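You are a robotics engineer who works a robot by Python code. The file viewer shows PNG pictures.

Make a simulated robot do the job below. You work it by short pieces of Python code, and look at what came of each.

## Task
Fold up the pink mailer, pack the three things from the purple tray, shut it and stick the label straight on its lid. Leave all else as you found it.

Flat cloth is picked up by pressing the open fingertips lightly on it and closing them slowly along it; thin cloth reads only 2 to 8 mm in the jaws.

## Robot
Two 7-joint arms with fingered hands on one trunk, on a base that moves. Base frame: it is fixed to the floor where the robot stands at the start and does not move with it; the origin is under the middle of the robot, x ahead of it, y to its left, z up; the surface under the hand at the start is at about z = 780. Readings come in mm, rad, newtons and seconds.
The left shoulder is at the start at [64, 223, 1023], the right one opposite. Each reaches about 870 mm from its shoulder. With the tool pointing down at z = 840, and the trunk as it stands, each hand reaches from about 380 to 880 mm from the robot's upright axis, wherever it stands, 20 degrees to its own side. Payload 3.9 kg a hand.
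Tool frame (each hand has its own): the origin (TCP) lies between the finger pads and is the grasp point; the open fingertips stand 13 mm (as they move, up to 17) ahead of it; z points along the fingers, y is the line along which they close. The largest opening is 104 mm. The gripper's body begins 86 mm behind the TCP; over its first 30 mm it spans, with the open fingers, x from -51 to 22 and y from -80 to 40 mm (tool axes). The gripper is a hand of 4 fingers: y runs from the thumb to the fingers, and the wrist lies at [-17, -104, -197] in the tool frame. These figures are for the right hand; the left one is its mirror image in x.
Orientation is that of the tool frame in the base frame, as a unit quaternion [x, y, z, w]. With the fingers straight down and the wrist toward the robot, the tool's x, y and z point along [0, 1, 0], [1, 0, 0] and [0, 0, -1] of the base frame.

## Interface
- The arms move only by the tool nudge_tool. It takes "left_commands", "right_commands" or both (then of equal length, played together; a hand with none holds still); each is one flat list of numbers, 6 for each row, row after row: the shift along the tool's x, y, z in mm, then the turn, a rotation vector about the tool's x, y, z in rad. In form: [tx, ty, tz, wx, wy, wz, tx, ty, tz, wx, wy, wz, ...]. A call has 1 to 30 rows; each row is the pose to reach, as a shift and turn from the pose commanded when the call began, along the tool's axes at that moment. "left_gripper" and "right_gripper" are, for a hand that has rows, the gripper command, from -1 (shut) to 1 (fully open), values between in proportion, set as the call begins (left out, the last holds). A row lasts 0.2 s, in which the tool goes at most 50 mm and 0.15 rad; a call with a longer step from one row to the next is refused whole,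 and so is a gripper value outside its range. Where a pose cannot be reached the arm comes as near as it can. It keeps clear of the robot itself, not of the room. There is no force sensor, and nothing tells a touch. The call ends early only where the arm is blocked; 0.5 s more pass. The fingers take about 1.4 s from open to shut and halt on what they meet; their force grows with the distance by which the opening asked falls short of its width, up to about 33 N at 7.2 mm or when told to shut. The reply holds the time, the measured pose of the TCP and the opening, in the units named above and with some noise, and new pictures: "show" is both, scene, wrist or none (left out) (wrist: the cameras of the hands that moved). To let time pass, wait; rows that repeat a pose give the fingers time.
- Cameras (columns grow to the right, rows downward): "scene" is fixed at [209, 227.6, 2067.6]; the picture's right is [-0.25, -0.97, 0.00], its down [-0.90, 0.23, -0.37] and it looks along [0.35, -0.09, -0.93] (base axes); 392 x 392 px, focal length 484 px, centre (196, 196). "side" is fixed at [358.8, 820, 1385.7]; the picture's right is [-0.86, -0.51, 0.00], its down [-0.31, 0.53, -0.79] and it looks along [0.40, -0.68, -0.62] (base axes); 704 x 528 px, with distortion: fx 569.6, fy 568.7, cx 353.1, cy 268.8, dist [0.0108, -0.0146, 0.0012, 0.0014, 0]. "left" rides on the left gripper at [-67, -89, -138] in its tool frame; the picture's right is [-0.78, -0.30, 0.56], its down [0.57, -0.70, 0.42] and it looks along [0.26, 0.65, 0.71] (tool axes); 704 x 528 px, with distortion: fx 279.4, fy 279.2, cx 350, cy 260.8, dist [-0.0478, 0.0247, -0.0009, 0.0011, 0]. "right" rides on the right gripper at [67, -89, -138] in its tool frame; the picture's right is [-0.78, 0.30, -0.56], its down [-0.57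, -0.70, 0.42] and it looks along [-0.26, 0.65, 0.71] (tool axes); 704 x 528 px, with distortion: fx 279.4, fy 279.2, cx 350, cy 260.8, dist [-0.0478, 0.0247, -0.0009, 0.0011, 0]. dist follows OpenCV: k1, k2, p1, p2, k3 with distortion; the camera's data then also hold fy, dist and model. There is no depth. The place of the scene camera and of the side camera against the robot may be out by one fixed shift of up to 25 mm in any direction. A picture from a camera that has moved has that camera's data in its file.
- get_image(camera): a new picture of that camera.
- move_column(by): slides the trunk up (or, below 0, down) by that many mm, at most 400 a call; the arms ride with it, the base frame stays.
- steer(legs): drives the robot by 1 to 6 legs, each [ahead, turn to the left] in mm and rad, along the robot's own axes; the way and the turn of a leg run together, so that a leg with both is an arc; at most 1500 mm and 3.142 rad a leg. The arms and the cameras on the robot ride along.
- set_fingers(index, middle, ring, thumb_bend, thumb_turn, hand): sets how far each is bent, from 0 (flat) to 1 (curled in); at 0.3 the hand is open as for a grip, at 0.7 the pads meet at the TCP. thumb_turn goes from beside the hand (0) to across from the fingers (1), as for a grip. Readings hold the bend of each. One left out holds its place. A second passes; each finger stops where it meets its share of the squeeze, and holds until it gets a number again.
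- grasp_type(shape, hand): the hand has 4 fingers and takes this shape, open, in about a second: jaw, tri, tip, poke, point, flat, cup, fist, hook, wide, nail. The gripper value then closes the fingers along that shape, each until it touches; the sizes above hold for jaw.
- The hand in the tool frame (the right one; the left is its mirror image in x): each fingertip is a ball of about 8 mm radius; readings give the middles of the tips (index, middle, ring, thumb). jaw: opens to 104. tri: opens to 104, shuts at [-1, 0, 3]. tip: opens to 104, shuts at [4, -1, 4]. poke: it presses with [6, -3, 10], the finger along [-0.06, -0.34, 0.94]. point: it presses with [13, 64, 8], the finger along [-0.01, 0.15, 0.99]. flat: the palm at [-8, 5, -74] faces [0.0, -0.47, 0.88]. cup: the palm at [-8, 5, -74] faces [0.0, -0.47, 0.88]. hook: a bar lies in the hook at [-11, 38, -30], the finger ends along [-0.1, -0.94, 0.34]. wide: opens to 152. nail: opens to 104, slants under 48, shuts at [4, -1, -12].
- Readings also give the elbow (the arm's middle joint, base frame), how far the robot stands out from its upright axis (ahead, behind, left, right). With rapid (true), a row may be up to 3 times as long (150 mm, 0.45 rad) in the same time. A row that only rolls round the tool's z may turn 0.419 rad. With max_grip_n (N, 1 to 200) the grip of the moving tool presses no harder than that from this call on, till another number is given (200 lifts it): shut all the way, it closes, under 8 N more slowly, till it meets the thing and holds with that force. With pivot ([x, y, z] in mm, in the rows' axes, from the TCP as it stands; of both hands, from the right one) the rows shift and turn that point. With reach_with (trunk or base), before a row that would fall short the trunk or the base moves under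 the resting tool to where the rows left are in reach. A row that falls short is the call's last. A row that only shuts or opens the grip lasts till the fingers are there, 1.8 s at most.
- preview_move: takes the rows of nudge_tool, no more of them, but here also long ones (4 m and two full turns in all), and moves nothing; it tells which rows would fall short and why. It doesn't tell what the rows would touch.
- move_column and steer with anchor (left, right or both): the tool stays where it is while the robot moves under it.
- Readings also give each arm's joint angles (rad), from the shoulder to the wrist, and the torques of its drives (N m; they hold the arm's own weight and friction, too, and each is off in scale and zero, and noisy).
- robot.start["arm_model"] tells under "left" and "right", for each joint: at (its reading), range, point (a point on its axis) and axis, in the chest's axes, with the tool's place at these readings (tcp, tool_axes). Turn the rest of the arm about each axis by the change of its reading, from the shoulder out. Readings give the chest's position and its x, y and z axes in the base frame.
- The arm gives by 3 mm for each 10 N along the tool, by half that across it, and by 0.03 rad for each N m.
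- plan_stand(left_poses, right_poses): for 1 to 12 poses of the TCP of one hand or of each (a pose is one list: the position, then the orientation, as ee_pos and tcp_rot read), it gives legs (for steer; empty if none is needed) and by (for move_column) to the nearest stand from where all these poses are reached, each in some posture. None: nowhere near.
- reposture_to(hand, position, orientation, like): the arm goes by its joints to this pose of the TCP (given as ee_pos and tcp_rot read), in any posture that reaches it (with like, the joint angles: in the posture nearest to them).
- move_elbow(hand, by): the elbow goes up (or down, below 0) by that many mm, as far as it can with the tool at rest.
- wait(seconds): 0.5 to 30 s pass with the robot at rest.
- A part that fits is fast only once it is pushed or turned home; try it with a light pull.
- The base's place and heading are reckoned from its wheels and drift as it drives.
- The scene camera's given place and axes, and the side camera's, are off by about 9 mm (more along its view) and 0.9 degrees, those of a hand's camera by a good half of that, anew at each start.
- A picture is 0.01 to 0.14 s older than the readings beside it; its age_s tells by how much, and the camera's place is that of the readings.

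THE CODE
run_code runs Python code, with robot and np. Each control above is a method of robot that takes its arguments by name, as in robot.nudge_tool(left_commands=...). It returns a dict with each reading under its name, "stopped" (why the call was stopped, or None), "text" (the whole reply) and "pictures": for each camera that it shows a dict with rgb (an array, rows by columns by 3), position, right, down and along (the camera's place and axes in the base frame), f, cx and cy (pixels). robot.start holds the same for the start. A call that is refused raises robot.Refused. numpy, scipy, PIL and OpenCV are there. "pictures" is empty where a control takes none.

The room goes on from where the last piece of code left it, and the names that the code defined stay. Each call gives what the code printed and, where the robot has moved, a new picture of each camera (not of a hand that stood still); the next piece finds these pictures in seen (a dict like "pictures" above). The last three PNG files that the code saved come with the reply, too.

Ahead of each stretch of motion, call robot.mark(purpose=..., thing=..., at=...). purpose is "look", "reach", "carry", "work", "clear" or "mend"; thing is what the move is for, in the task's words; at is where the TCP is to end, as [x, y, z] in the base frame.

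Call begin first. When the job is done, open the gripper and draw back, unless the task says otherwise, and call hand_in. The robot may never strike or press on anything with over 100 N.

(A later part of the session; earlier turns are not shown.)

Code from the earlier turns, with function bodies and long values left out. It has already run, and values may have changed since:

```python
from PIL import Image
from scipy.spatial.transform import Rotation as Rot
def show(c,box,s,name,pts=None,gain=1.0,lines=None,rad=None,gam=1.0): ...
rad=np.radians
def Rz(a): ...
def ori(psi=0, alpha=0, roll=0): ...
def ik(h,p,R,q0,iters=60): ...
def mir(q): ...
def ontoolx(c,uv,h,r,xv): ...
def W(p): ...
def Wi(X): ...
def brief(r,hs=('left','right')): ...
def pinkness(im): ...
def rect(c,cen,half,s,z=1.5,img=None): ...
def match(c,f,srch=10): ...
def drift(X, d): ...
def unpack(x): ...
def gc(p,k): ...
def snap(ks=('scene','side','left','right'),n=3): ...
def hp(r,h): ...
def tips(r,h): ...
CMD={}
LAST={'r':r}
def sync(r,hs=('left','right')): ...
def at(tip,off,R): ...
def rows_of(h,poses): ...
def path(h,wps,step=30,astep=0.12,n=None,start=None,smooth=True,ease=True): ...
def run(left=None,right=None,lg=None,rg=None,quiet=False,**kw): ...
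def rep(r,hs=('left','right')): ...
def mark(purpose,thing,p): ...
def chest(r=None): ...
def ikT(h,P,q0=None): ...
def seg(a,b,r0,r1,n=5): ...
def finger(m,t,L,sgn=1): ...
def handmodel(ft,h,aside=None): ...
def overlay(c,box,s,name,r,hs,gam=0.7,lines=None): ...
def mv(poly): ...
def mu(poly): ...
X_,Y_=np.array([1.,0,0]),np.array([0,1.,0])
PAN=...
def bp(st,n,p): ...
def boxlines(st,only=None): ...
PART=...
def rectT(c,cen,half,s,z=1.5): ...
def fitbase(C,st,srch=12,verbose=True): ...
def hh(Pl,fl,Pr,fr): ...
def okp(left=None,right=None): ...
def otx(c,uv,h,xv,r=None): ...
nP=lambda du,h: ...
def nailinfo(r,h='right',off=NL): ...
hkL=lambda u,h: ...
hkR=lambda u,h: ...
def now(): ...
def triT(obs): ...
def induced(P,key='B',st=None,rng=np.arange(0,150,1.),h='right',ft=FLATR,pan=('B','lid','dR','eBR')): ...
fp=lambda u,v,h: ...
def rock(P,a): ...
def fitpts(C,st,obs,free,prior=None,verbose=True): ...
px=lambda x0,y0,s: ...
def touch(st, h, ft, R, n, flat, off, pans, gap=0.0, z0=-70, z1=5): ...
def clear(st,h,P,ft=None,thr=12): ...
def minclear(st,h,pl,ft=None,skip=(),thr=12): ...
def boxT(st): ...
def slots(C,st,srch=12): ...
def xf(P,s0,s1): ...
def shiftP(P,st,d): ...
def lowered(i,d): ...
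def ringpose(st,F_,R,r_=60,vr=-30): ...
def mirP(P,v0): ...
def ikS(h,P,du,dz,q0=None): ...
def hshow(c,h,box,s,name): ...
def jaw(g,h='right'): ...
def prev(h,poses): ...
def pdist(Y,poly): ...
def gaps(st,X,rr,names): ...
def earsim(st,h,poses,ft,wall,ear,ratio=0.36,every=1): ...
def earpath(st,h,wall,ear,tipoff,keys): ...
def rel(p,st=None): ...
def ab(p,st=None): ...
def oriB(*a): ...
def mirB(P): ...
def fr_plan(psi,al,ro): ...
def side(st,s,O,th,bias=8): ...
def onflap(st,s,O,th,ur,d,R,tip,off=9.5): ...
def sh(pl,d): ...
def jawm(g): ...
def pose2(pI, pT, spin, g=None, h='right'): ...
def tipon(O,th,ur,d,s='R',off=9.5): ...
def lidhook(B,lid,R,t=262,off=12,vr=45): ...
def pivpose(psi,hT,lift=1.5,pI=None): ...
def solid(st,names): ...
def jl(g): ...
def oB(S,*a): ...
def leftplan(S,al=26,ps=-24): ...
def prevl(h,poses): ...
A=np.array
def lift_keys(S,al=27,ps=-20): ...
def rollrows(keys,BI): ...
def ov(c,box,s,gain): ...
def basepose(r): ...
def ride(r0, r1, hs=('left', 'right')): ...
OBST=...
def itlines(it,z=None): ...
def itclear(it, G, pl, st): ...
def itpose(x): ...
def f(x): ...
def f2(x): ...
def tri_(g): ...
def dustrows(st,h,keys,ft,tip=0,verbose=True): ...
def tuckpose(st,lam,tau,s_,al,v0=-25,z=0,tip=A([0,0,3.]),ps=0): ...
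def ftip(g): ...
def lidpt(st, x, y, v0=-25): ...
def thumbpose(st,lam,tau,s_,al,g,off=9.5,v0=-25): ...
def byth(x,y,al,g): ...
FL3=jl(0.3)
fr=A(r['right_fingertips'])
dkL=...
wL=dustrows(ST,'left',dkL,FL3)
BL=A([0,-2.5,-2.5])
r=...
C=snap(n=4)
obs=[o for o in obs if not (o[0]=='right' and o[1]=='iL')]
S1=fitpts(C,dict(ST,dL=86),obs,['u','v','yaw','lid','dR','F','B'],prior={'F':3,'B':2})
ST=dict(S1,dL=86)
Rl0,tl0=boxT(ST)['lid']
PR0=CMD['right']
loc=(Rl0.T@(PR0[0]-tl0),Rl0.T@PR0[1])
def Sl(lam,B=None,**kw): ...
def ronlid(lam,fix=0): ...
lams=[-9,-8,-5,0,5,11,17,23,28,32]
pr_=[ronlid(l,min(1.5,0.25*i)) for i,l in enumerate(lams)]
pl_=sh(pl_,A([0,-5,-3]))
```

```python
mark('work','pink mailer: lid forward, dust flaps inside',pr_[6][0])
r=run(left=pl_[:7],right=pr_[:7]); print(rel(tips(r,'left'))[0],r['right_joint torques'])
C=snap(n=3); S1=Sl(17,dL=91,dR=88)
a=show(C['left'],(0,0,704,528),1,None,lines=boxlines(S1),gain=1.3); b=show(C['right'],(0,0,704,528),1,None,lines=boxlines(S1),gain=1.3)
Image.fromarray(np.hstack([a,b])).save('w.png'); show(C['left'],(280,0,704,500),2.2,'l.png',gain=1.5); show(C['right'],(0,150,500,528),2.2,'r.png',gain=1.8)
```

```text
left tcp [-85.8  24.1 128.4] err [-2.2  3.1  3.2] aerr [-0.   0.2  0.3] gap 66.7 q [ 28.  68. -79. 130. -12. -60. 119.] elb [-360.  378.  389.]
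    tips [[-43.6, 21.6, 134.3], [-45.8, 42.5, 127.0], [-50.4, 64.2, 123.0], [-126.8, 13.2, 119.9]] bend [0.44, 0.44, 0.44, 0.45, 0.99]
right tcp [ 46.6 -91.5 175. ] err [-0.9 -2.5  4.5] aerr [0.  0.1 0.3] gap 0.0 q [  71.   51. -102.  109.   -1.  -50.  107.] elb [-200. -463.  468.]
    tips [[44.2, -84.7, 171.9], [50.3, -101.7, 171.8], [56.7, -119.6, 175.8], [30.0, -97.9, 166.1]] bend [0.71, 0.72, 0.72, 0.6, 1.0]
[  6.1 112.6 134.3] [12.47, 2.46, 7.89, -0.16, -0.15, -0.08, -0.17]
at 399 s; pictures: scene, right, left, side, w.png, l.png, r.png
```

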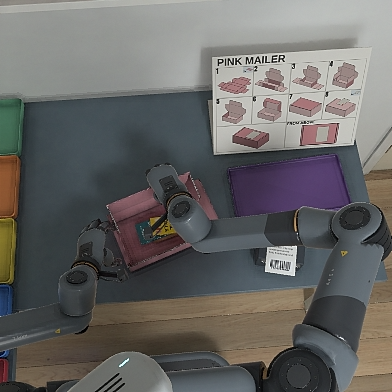

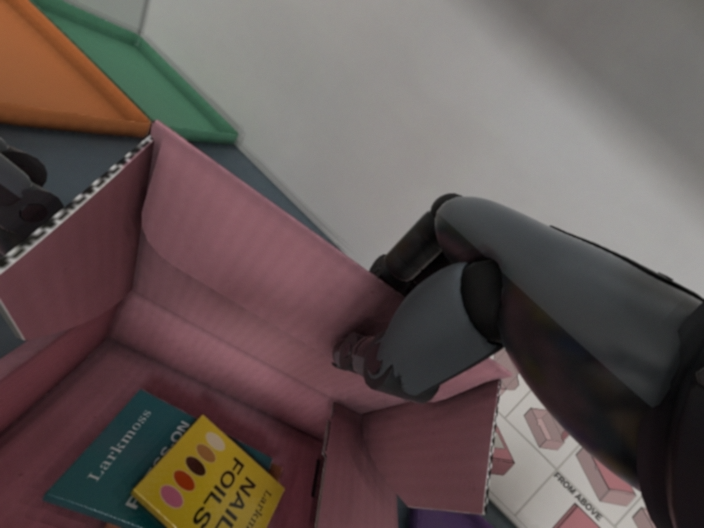

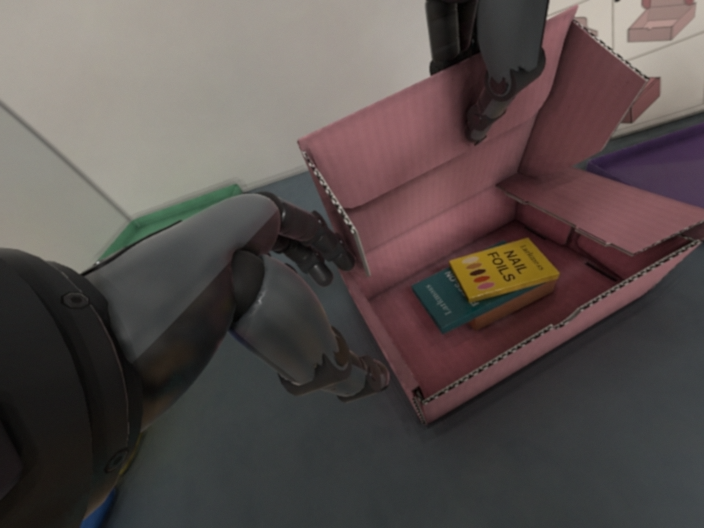

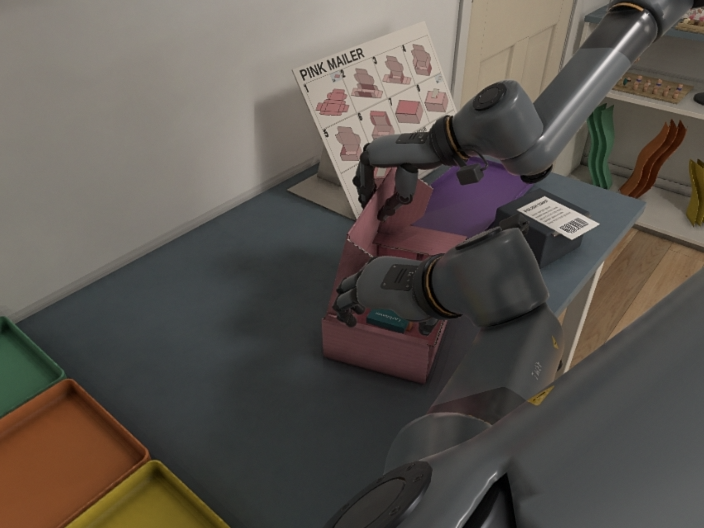

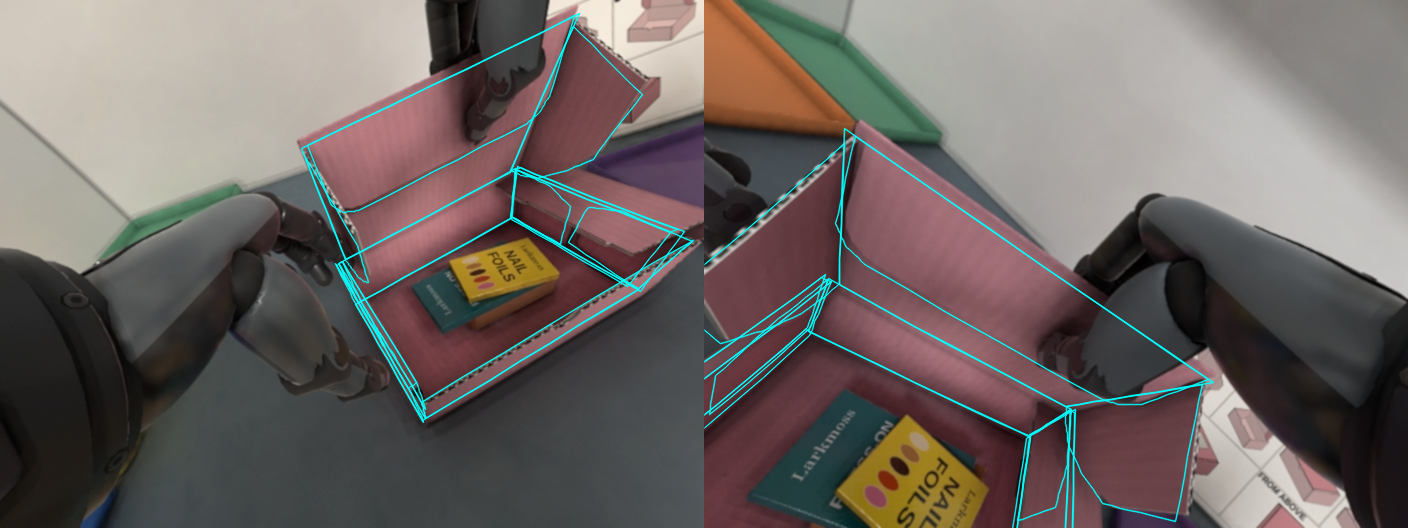

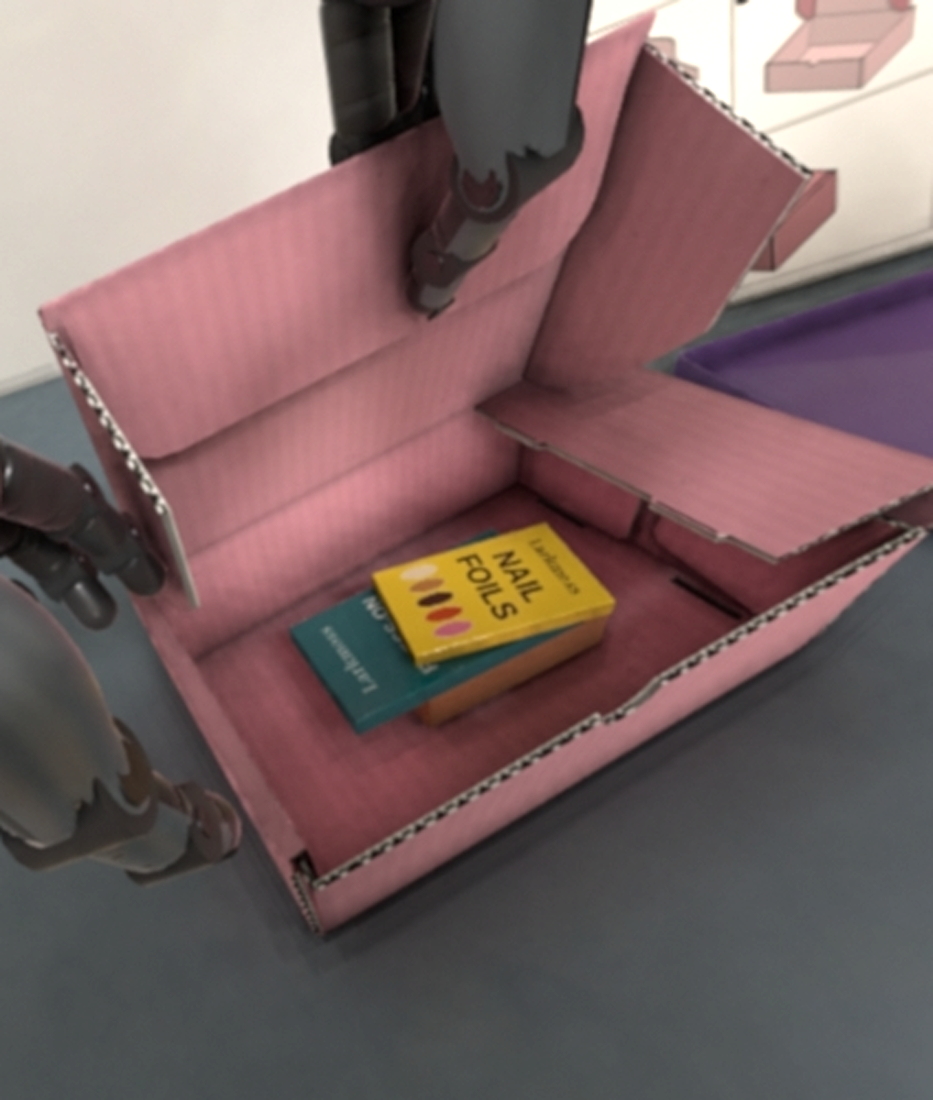

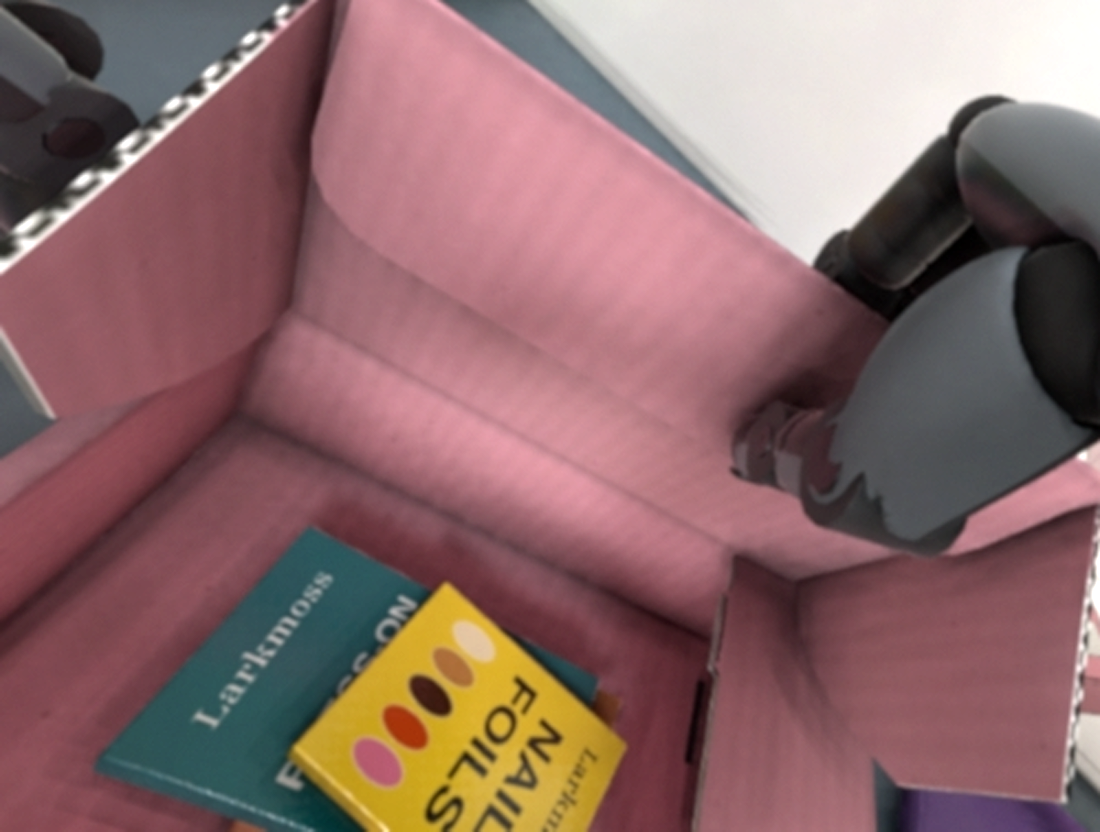

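```python
C=snap(n=10); CP=C
show(C['left'],(470,130,704,320),5,'l.png',gain=1.7); show(C['right'],(0,270,200,470),5,'r.png',gain=2.4); show(C['scene'],(100,160,230,290),7.5,'c.png',gain=1.4)
```

```text
at 399 s; pictures: l.png, r.png, c.png
```

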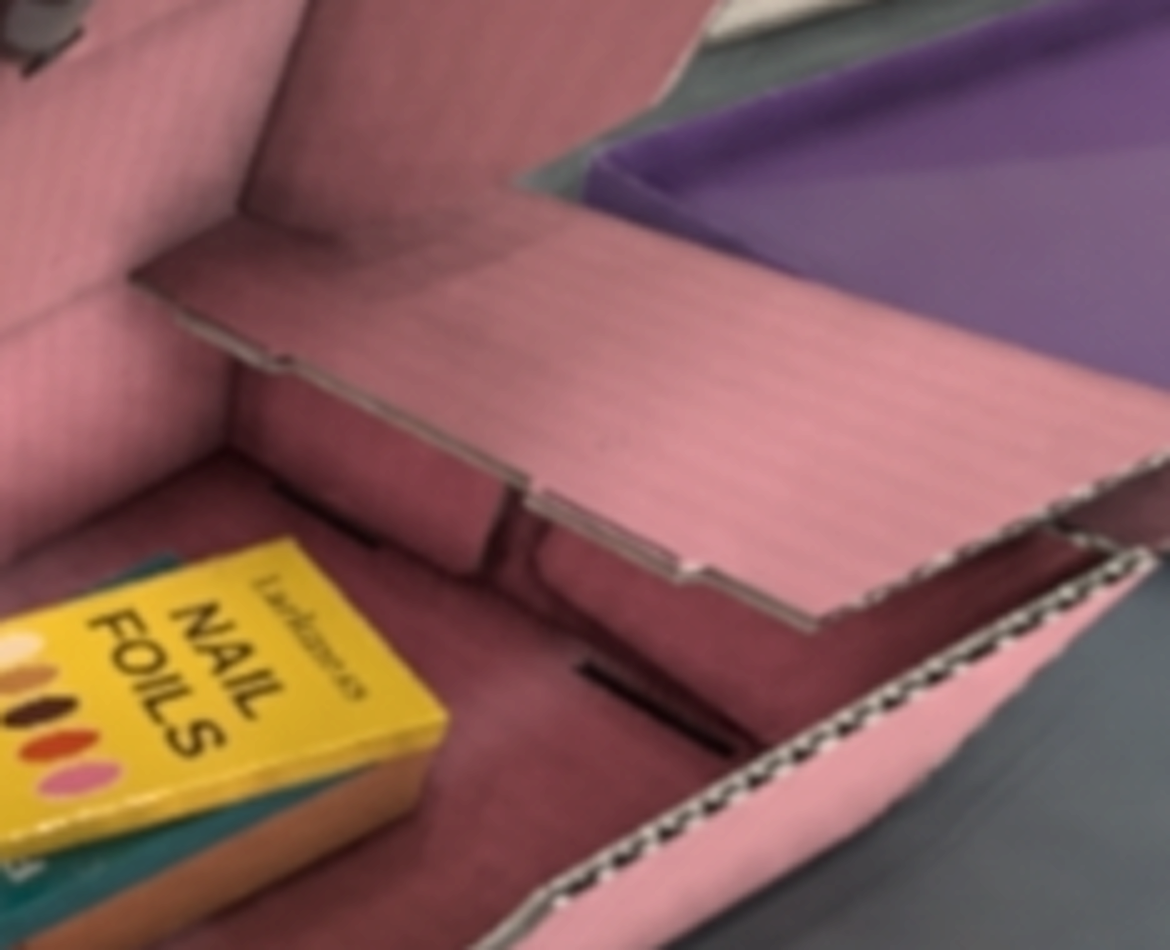

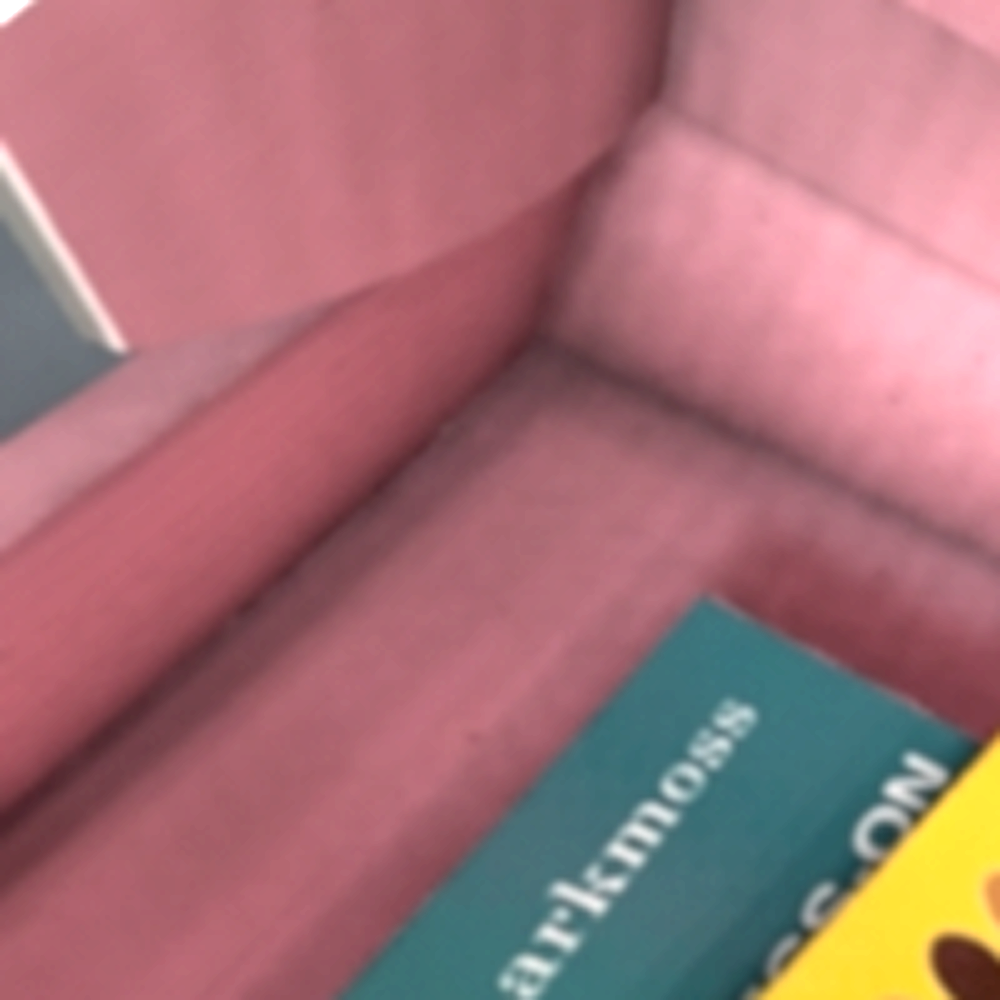

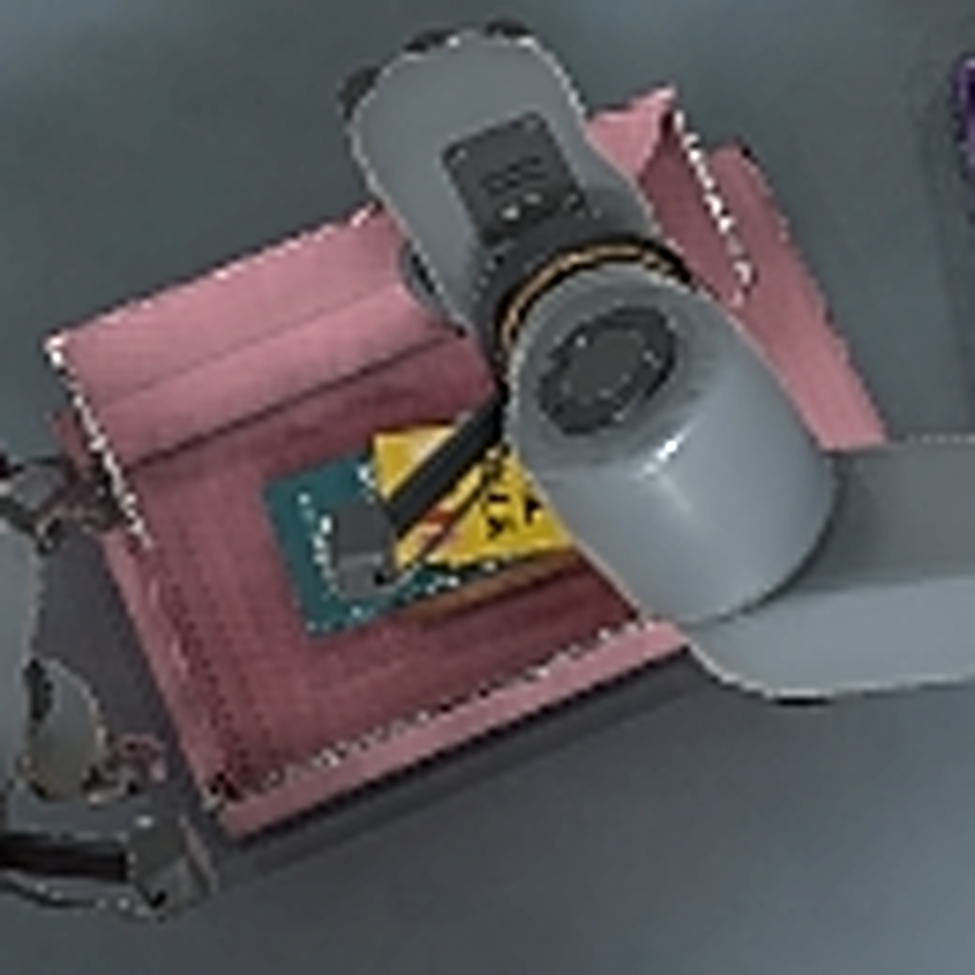

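```python
import inspect, linecache
ks=sorted([k for k in linecache.cache if k.startswith('code')],key=lambda s:int(s[4:]) if s[4:].isdigit() else -1)
C=snap(n=6)
a=show(C['left'],(0,0,704,528),1,None,gain=1.4); b=show(C['right'],(0,0,704,528),1,None,gain=1.5)
Image.fromarray(np.hstack([a,b])).save('w.png')
show(C['side'],(180,80,520,400),3,'s.png',gain=1.2)
show(C['scene'],(90,140,250,300),6,'c.png',gain=1.3)
r=LAST['r']; rep(r)
print(PAN)
print(PART); print(OBST)
```

```text
left tcp [-85.8  24.1 128.4] err [-2.2  3.1  3.2] aerr [-0.   0.2  0.3] gap 66.7 q [ 28.  68. -79. 130. -12. -60. 119.] elb [-360.  378.  389.]
    tips [[-43.6, 21.6, 134.3], [-45.8, 42.5, 127.0], [-50.4, 64.2, 123.0], [-126.8, 13.2, 119.9]] bend [0.44, 0.44, 0.44, 0.45, 0.99]
right tcp [ 46.6 -91.5 175. ] err [-0.9 -2.5  4.5] aerr [0.  0.1 0.3] gap 0.0 q [  71.   51. -102.  109.   -1.  -50.  107.] elb [-200. -463.  468.]
    tips [[44.2, -84.7, 171.9], [50.3, -101.7, 171.8], [56.7, -119.6, 175.8], [30.0, -97.9, 166.1]] bend [0.71, 0.72, 0.72, 0.6, 1.0]
{'base': (None, None, None, [(-74, -118), (74, -118), (74, 118), (-74, 118)]), 'F': ('base', (-74, 0), array([0., 1., 0.]), [(-74, -115), (-74, 115), (-147, 115), (-147, -115)]), 'B': ('base', (74, 0), array([-0., -1., -0.]), [(74, -115), (74, 115), (147, 115), (147, -115)]), 'eFL': ('F', (0, 115), array([1., 0., 0.]), [(-78, 115), (-146, 115), (-143, 160), (-130, 185.5), (-78, 185.5)]), 'eFR': ('F', (0, -115), array([-1., -0., -0.]), [(-78, -115), (-146, -115), (-143, -160), (-130, -185.5), (-78, -185.5)]), 'eBL': ('B', (0, 115), array([1., 0., 0.]), [(78, 115), (146, 115), (143, 160), (130, 185.5), (78, 185.5)]), 'eBR': ('B', (0, -115), array([-1., -0., -0.]), [(78, -115), (146, -115), (143, -160), (130, -185.5), (78, -185.5)]), 'oL': ('base', (0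, 118), array([1., 0., 0.]), [(-76, 118), (76, 118), (76, 192), (-76, 192)]), 'tL': ('oL', (0, 192), array([1., 0., 0.]), [(-72, 192), (72, 192), (72, 199), (-72, 199)]), 'iL': ('tL', (0, 199), array([1., 0., 0.]), [(-72, 199), (72, 199), (68.5, 270), (-68.5, 270)]), 'oR': ('base', (0, -118), array([-1., -0., -0.]), [(-76, -118), (76, -118), (76, -192), (-76, -192)]), 'tR': ('oR', (0, -192), array([-1., -0., -0.]), [(-72, -192), (72, -192), (72, -199), (-72, -199)]), 'iR': ('tR', (0, -199), array([-1., -0., -0.]), [(-72, -199), (72, -199), (68.5, -270), (-68.5, -270)]), 'lid': ('B', (147, 0), array([-0., -1., -0.]), [(147, -107), (147, 107), (292, 107), (292, -107)]), 'tuck': ('lid', (292, 0), array([-0., -1., -0.]), [(292, -103), (292, 103), (342, 103), (354, 96), (359, 84), (359, -84), (354, -96), (342, -103)]), 'dL': ('lid', (0, 107), array([1., 0., 0.]), [(149, 107), (152, 120), (162, 138), (185, 157), (210, 171.5), (263, 171.5), (285, 107)]), 'dR': ('lid', (0, -107), array([-1., -0., -0.]), [(149, -107), (152, -120), (162, -138), (185, -157), (210, -171.5), (263, -171.5), (285, -107)])}
['i0', 'i1', 'i2', 'i3', 'i4', 'i5', 'i6', 'i7', 'i8', 'i9', 'i10', 'i11', 'm0', 'm1', 'm2', 'm3', 'm4', 'm5', 'm6', 'm7', 'm8', 'm9', 'm10', 'm11', 'r0', 'r1', 'r2', 'r3', 'r4', 'r5', 'r6', 'r7', 'r8', 'r9', 'r10', 'r11', 't0', 't1', 't2', 't3', 't4', 't5', 't6', 't7', 't8', 't9', 't10', 'palm', 'palm', 'palm', 'palm', 'palm', 'palm', 'palm', 'palm', 'palm', 'palm', 'palm', 'palm', 'palm', 'palm', 'palm', 'flange', 'flange', 'wrist', 'wrist', 'cam', 'cam', 'cam', 'cam', 'cam', 'cam']
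[('table', array([-204., -700.,  -70.]), array([450. , 290. ,  -1.5])), ('ptray', array([  -8., -640.,    0.]), array([ 185., -292.,   13.])), ('trays', array([-640.,  283.,  -70.]), array([450., 640.,  24.])), ('sheet', array([ 200., -700.,    0.]), array([ 450., -255.,  300.])), ('printer', array([-135., -400.,    0.]), array([ -27., -338.,   75.])), ('printer2', array([-160., -476.,    0.]), array([ -38., -400.,   75.])), ('label', array([-187., -450.,   70.]), array([ -56., -349.,   76.]))]
at 399 s; pictures: w.png, s.png, c.png
```

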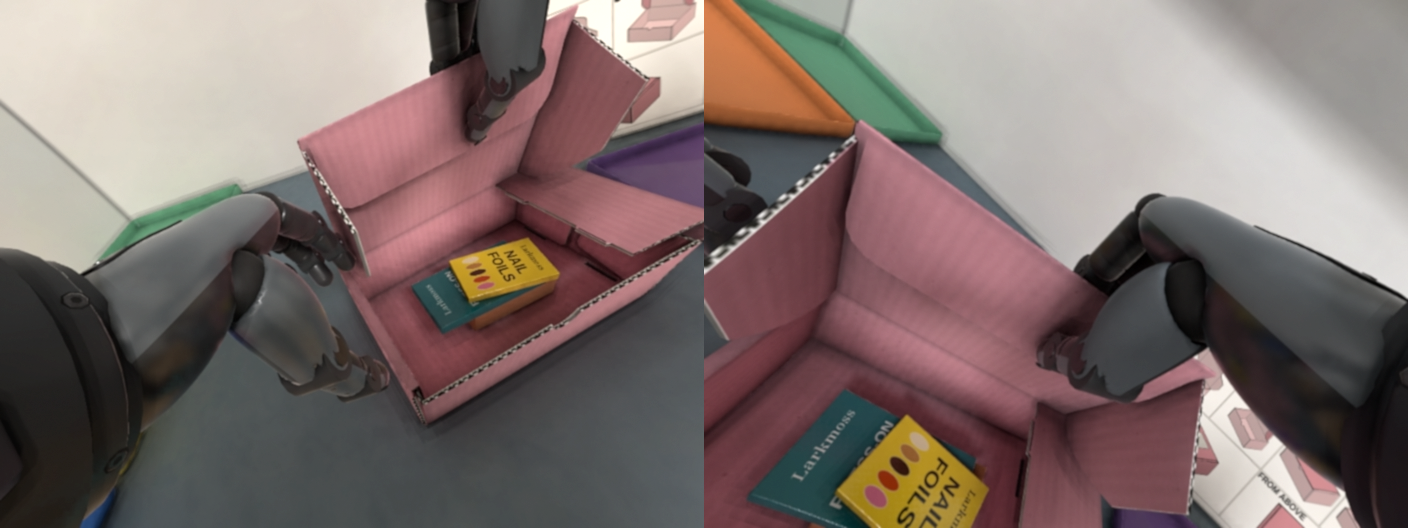

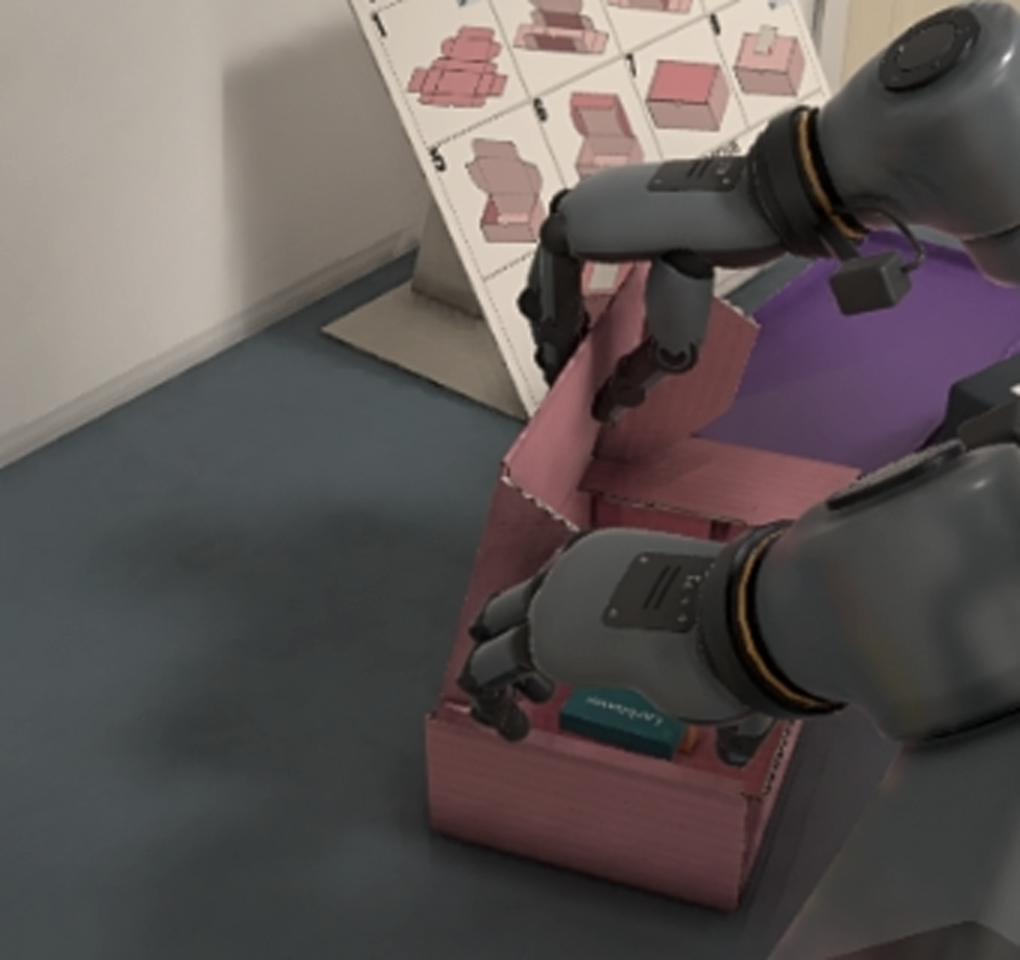

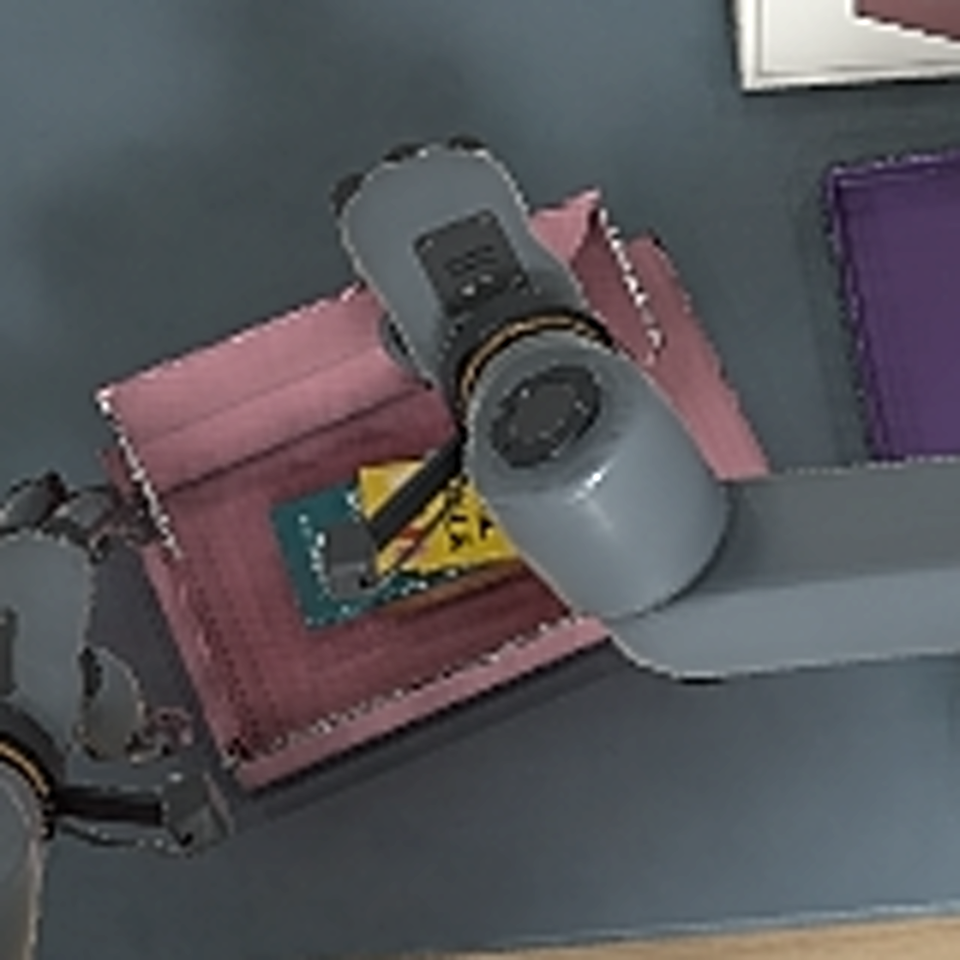

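```python
show(C['left'],(470,130,704,320),5,'l.png',gain=1.7); show(C['side'],(350,190,500,290),7,'s.png',gain=1.5); show(C['right'],(260,360,540,528),4,'r.png',gain=2.0)
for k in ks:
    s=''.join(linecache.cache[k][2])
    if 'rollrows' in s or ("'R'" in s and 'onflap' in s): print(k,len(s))
```

```text
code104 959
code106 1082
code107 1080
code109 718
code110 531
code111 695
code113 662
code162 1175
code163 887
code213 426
at 399 s; pictures: l.png, s.png, r.png
```

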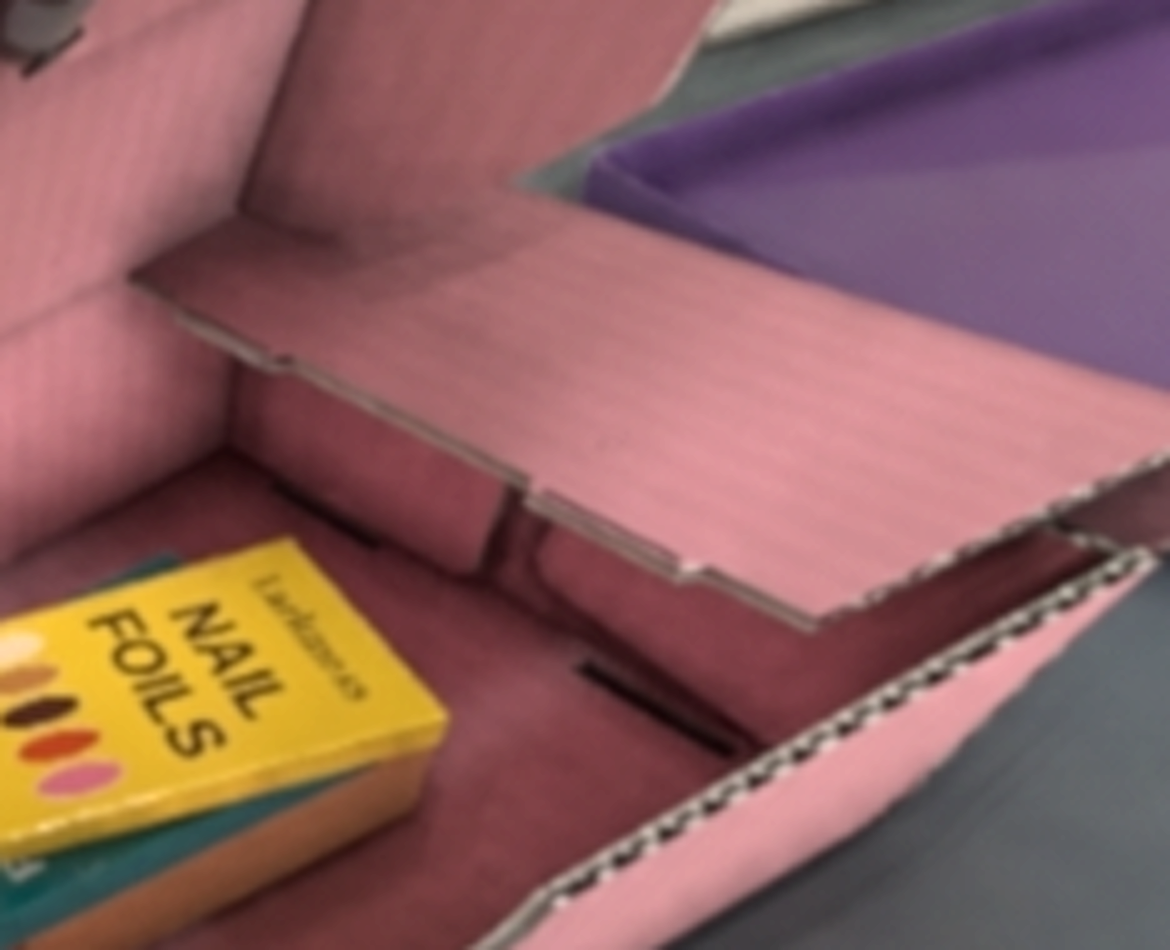

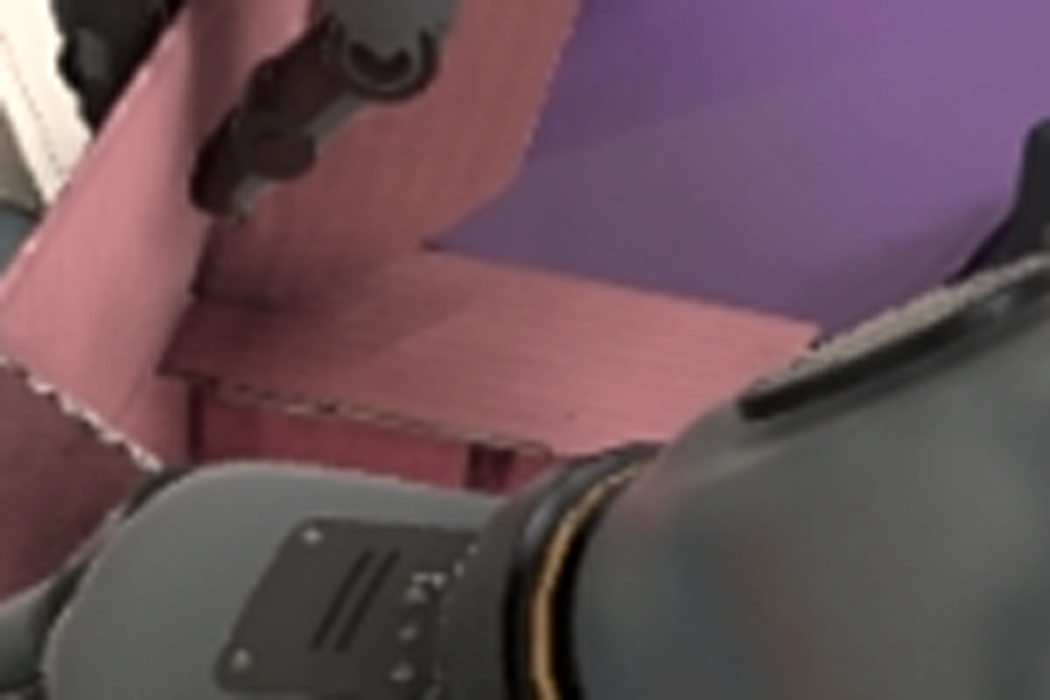

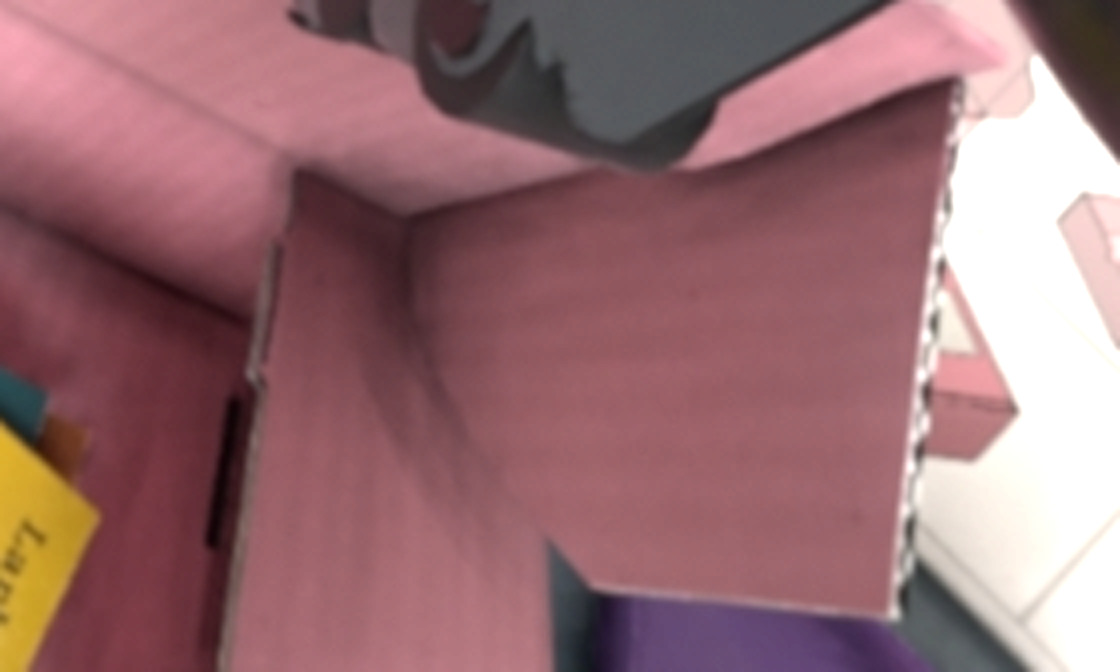

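```python
L_=px(470,130,5); S_=px(350,190,7); R_=px(260,360,4); W0=px(0,0,1)
obs=[('left','iR',(68.5,-270),L_(130,275)),('left','iR',(-68.5,-270),L_(815,622)),('left','base',(-39.3,-112.1),L_(660,708)),('left','base',(39.3,-112.1),L_(325,515)),('left','F',(-147,-115),L_(1150,560)),('left','dR',(210,-171.5),L_(660,100)),
('side','iR',(68.5,-270),S_(163,370)),('side','iR',(-72,-199),S_(820,323)),
('right','iR',(68.5,-270),R_(297,170)),('right','dR',(263,-171.5),R_(893,612)),('right','dR',(210,-171.5),R_(595,587)),('right','dR',(285,-107),R_(955,80)),('right','base',(39.3,-112.1),R_(225,472)),
('left','lid',(292,107),A([300,141.])),('right','lid',(292,107),A([153,122.])),('left','oL',(-76,118),A([427,424.])),('left','oL',(-76,192),A([416,403.])),
('side','oL',(76,118),px(180,80,3)(430,828)),('side','oL',(-76,118),px(180,80,3)(736,908)),('side','oL',(76,192),px(180,80,3)(427,715)),('side','lid',(292,107),px(180,80,3)(503,467))]
S1=fitpts(C,dict(Sl(17),oR=60,tR=55,iR=60,dL=91),obs,['u','v','yaw','lid','dR','F','B','oR','tR','iR'],prior={'F':3,'B':2,'tR':10})
a=show(C['left'],(280,0,704,450),2,None,gain=1.4,lines=boxlines(S1)); Image.fromarray(a).save('l.png')
show(C['scene'],(90,140,250,300),6,'c.png',gain=1.3,lines=boxlines(S1))
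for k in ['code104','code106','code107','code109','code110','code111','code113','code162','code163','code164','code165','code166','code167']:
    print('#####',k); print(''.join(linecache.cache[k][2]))
```

```text
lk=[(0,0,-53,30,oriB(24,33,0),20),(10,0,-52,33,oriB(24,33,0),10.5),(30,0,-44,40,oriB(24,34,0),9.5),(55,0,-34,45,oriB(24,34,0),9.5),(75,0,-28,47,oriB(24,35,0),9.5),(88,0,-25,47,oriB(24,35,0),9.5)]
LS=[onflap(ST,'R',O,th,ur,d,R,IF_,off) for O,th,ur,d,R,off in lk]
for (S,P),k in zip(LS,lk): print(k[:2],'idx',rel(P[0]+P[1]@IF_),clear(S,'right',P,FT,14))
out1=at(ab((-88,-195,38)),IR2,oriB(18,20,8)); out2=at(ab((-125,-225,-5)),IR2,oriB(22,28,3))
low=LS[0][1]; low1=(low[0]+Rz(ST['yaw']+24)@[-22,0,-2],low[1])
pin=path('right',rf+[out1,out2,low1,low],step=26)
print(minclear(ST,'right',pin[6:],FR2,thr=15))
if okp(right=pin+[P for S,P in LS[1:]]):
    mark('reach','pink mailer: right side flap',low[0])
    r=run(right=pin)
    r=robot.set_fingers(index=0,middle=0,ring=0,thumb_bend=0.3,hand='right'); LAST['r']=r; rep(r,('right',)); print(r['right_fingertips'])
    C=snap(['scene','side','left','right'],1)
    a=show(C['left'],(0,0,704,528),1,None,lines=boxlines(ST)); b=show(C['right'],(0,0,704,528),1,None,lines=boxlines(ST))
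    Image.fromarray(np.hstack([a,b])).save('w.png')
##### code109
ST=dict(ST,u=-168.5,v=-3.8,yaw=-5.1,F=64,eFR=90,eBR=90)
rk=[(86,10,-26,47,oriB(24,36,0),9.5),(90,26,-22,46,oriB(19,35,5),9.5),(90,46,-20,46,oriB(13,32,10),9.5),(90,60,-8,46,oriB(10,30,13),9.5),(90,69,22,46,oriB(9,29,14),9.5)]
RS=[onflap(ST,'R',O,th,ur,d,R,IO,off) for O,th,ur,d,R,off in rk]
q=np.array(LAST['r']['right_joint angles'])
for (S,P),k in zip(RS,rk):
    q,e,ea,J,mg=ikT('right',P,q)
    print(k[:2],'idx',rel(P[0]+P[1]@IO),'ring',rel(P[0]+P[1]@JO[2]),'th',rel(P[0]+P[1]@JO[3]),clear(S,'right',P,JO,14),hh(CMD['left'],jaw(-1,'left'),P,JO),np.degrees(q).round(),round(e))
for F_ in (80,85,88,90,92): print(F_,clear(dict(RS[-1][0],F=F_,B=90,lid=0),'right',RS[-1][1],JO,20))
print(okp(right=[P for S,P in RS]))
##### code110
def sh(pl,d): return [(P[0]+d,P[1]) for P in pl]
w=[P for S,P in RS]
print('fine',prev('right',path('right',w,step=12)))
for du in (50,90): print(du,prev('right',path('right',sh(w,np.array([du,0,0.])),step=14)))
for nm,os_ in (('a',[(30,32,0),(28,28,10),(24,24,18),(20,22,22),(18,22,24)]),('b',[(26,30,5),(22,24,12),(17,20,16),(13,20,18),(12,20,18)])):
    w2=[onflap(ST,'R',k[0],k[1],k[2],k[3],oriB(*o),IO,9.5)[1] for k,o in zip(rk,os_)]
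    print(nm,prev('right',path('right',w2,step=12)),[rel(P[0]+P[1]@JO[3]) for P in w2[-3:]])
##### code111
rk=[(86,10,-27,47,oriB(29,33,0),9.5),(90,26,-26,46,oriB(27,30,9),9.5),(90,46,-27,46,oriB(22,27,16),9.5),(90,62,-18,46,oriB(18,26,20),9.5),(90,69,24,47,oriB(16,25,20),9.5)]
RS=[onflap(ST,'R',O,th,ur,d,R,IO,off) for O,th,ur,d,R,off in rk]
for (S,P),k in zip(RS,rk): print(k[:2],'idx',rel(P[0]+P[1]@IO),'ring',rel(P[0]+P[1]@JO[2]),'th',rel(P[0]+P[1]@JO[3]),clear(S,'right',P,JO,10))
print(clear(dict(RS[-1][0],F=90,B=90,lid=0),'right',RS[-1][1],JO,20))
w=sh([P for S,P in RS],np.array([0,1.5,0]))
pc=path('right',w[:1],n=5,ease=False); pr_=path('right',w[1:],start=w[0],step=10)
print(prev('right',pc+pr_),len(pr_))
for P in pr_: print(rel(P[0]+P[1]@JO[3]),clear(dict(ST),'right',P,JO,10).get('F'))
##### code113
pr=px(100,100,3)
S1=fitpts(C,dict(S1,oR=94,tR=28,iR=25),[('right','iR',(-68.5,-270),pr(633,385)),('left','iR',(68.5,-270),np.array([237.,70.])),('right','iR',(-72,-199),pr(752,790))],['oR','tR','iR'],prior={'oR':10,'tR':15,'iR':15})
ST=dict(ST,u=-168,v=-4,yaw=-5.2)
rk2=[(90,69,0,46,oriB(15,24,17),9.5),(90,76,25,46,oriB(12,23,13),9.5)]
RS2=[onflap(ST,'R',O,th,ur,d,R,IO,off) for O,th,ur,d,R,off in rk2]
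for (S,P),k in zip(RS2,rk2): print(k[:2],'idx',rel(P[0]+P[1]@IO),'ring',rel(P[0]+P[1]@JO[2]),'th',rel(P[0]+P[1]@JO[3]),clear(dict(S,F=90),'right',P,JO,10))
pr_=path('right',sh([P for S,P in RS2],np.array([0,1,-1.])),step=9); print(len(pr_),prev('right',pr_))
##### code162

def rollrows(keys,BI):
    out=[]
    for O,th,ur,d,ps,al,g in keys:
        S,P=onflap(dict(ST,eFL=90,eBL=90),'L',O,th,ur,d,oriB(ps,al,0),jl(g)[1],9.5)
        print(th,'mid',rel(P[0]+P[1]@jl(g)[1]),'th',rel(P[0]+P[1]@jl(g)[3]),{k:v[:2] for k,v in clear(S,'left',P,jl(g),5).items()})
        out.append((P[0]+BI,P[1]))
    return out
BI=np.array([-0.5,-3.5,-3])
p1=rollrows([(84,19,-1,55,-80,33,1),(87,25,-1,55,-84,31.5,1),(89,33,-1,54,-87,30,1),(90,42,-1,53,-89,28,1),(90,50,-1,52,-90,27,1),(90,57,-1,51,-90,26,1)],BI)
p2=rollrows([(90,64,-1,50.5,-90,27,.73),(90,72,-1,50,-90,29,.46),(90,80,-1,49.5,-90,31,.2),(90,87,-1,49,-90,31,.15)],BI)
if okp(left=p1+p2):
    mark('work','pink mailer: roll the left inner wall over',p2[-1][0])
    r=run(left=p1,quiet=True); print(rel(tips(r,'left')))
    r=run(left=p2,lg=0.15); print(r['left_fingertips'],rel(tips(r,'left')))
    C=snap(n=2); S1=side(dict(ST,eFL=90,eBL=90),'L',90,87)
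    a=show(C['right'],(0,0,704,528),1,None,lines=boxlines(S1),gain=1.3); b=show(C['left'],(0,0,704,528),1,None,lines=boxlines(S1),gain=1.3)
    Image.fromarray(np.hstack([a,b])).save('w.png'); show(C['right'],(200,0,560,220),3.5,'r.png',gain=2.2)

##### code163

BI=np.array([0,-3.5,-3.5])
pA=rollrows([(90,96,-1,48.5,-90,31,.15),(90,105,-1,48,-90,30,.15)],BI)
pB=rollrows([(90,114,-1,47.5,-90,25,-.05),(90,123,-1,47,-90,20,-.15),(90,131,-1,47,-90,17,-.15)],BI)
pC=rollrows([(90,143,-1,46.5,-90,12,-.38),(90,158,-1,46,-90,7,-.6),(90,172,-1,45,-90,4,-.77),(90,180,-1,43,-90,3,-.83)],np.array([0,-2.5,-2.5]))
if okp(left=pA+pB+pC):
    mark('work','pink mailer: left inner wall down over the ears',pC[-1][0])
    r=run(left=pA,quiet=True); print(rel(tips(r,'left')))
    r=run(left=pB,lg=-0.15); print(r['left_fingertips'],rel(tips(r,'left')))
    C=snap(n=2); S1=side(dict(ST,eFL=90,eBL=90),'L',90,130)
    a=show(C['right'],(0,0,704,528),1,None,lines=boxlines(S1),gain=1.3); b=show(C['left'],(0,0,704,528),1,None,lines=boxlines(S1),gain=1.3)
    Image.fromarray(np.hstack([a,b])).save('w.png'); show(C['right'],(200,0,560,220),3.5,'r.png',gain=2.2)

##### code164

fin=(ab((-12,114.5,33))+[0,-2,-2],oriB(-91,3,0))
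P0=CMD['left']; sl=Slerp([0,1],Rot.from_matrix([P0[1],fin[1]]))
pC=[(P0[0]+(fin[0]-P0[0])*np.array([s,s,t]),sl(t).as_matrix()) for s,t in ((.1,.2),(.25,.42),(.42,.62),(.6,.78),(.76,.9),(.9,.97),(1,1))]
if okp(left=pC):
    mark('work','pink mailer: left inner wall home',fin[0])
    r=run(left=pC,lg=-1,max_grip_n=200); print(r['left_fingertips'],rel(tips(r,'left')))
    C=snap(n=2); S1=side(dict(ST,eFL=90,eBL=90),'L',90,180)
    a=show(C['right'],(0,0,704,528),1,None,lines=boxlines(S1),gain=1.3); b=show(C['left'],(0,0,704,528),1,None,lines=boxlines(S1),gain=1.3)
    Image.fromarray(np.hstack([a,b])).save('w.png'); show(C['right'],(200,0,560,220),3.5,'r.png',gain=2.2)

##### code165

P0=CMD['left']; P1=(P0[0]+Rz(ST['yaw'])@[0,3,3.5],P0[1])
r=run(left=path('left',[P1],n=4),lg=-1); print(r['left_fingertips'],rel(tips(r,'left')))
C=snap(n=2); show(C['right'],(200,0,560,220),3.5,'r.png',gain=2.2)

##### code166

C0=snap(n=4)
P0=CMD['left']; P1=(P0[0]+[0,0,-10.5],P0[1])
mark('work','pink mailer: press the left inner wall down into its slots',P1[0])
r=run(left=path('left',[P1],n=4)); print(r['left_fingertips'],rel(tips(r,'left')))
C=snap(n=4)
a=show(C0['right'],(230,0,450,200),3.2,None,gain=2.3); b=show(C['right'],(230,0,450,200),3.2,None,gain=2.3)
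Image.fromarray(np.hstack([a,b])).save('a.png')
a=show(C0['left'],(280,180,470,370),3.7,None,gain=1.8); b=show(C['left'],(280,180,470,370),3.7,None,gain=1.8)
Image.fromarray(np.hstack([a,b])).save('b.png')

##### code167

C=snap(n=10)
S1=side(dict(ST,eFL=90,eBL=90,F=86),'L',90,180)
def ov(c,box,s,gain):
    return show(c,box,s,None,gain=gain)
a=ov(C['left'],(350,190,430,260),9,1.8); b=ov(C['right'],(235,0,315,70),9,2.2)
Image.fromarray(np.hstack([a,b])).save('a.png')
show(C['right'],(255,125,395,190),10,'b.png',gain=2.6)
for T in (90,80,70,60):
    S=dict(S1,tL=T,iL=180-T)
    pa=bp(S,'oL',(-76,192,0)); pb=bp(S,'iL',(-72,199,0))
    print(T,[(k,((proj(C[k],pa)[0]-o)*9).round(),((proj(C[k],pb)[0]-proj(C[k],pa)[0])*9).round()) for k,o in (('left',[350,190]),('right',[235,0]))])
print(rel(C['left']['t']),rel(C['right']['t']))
at 399 s; pictures: l.png, c.png
```

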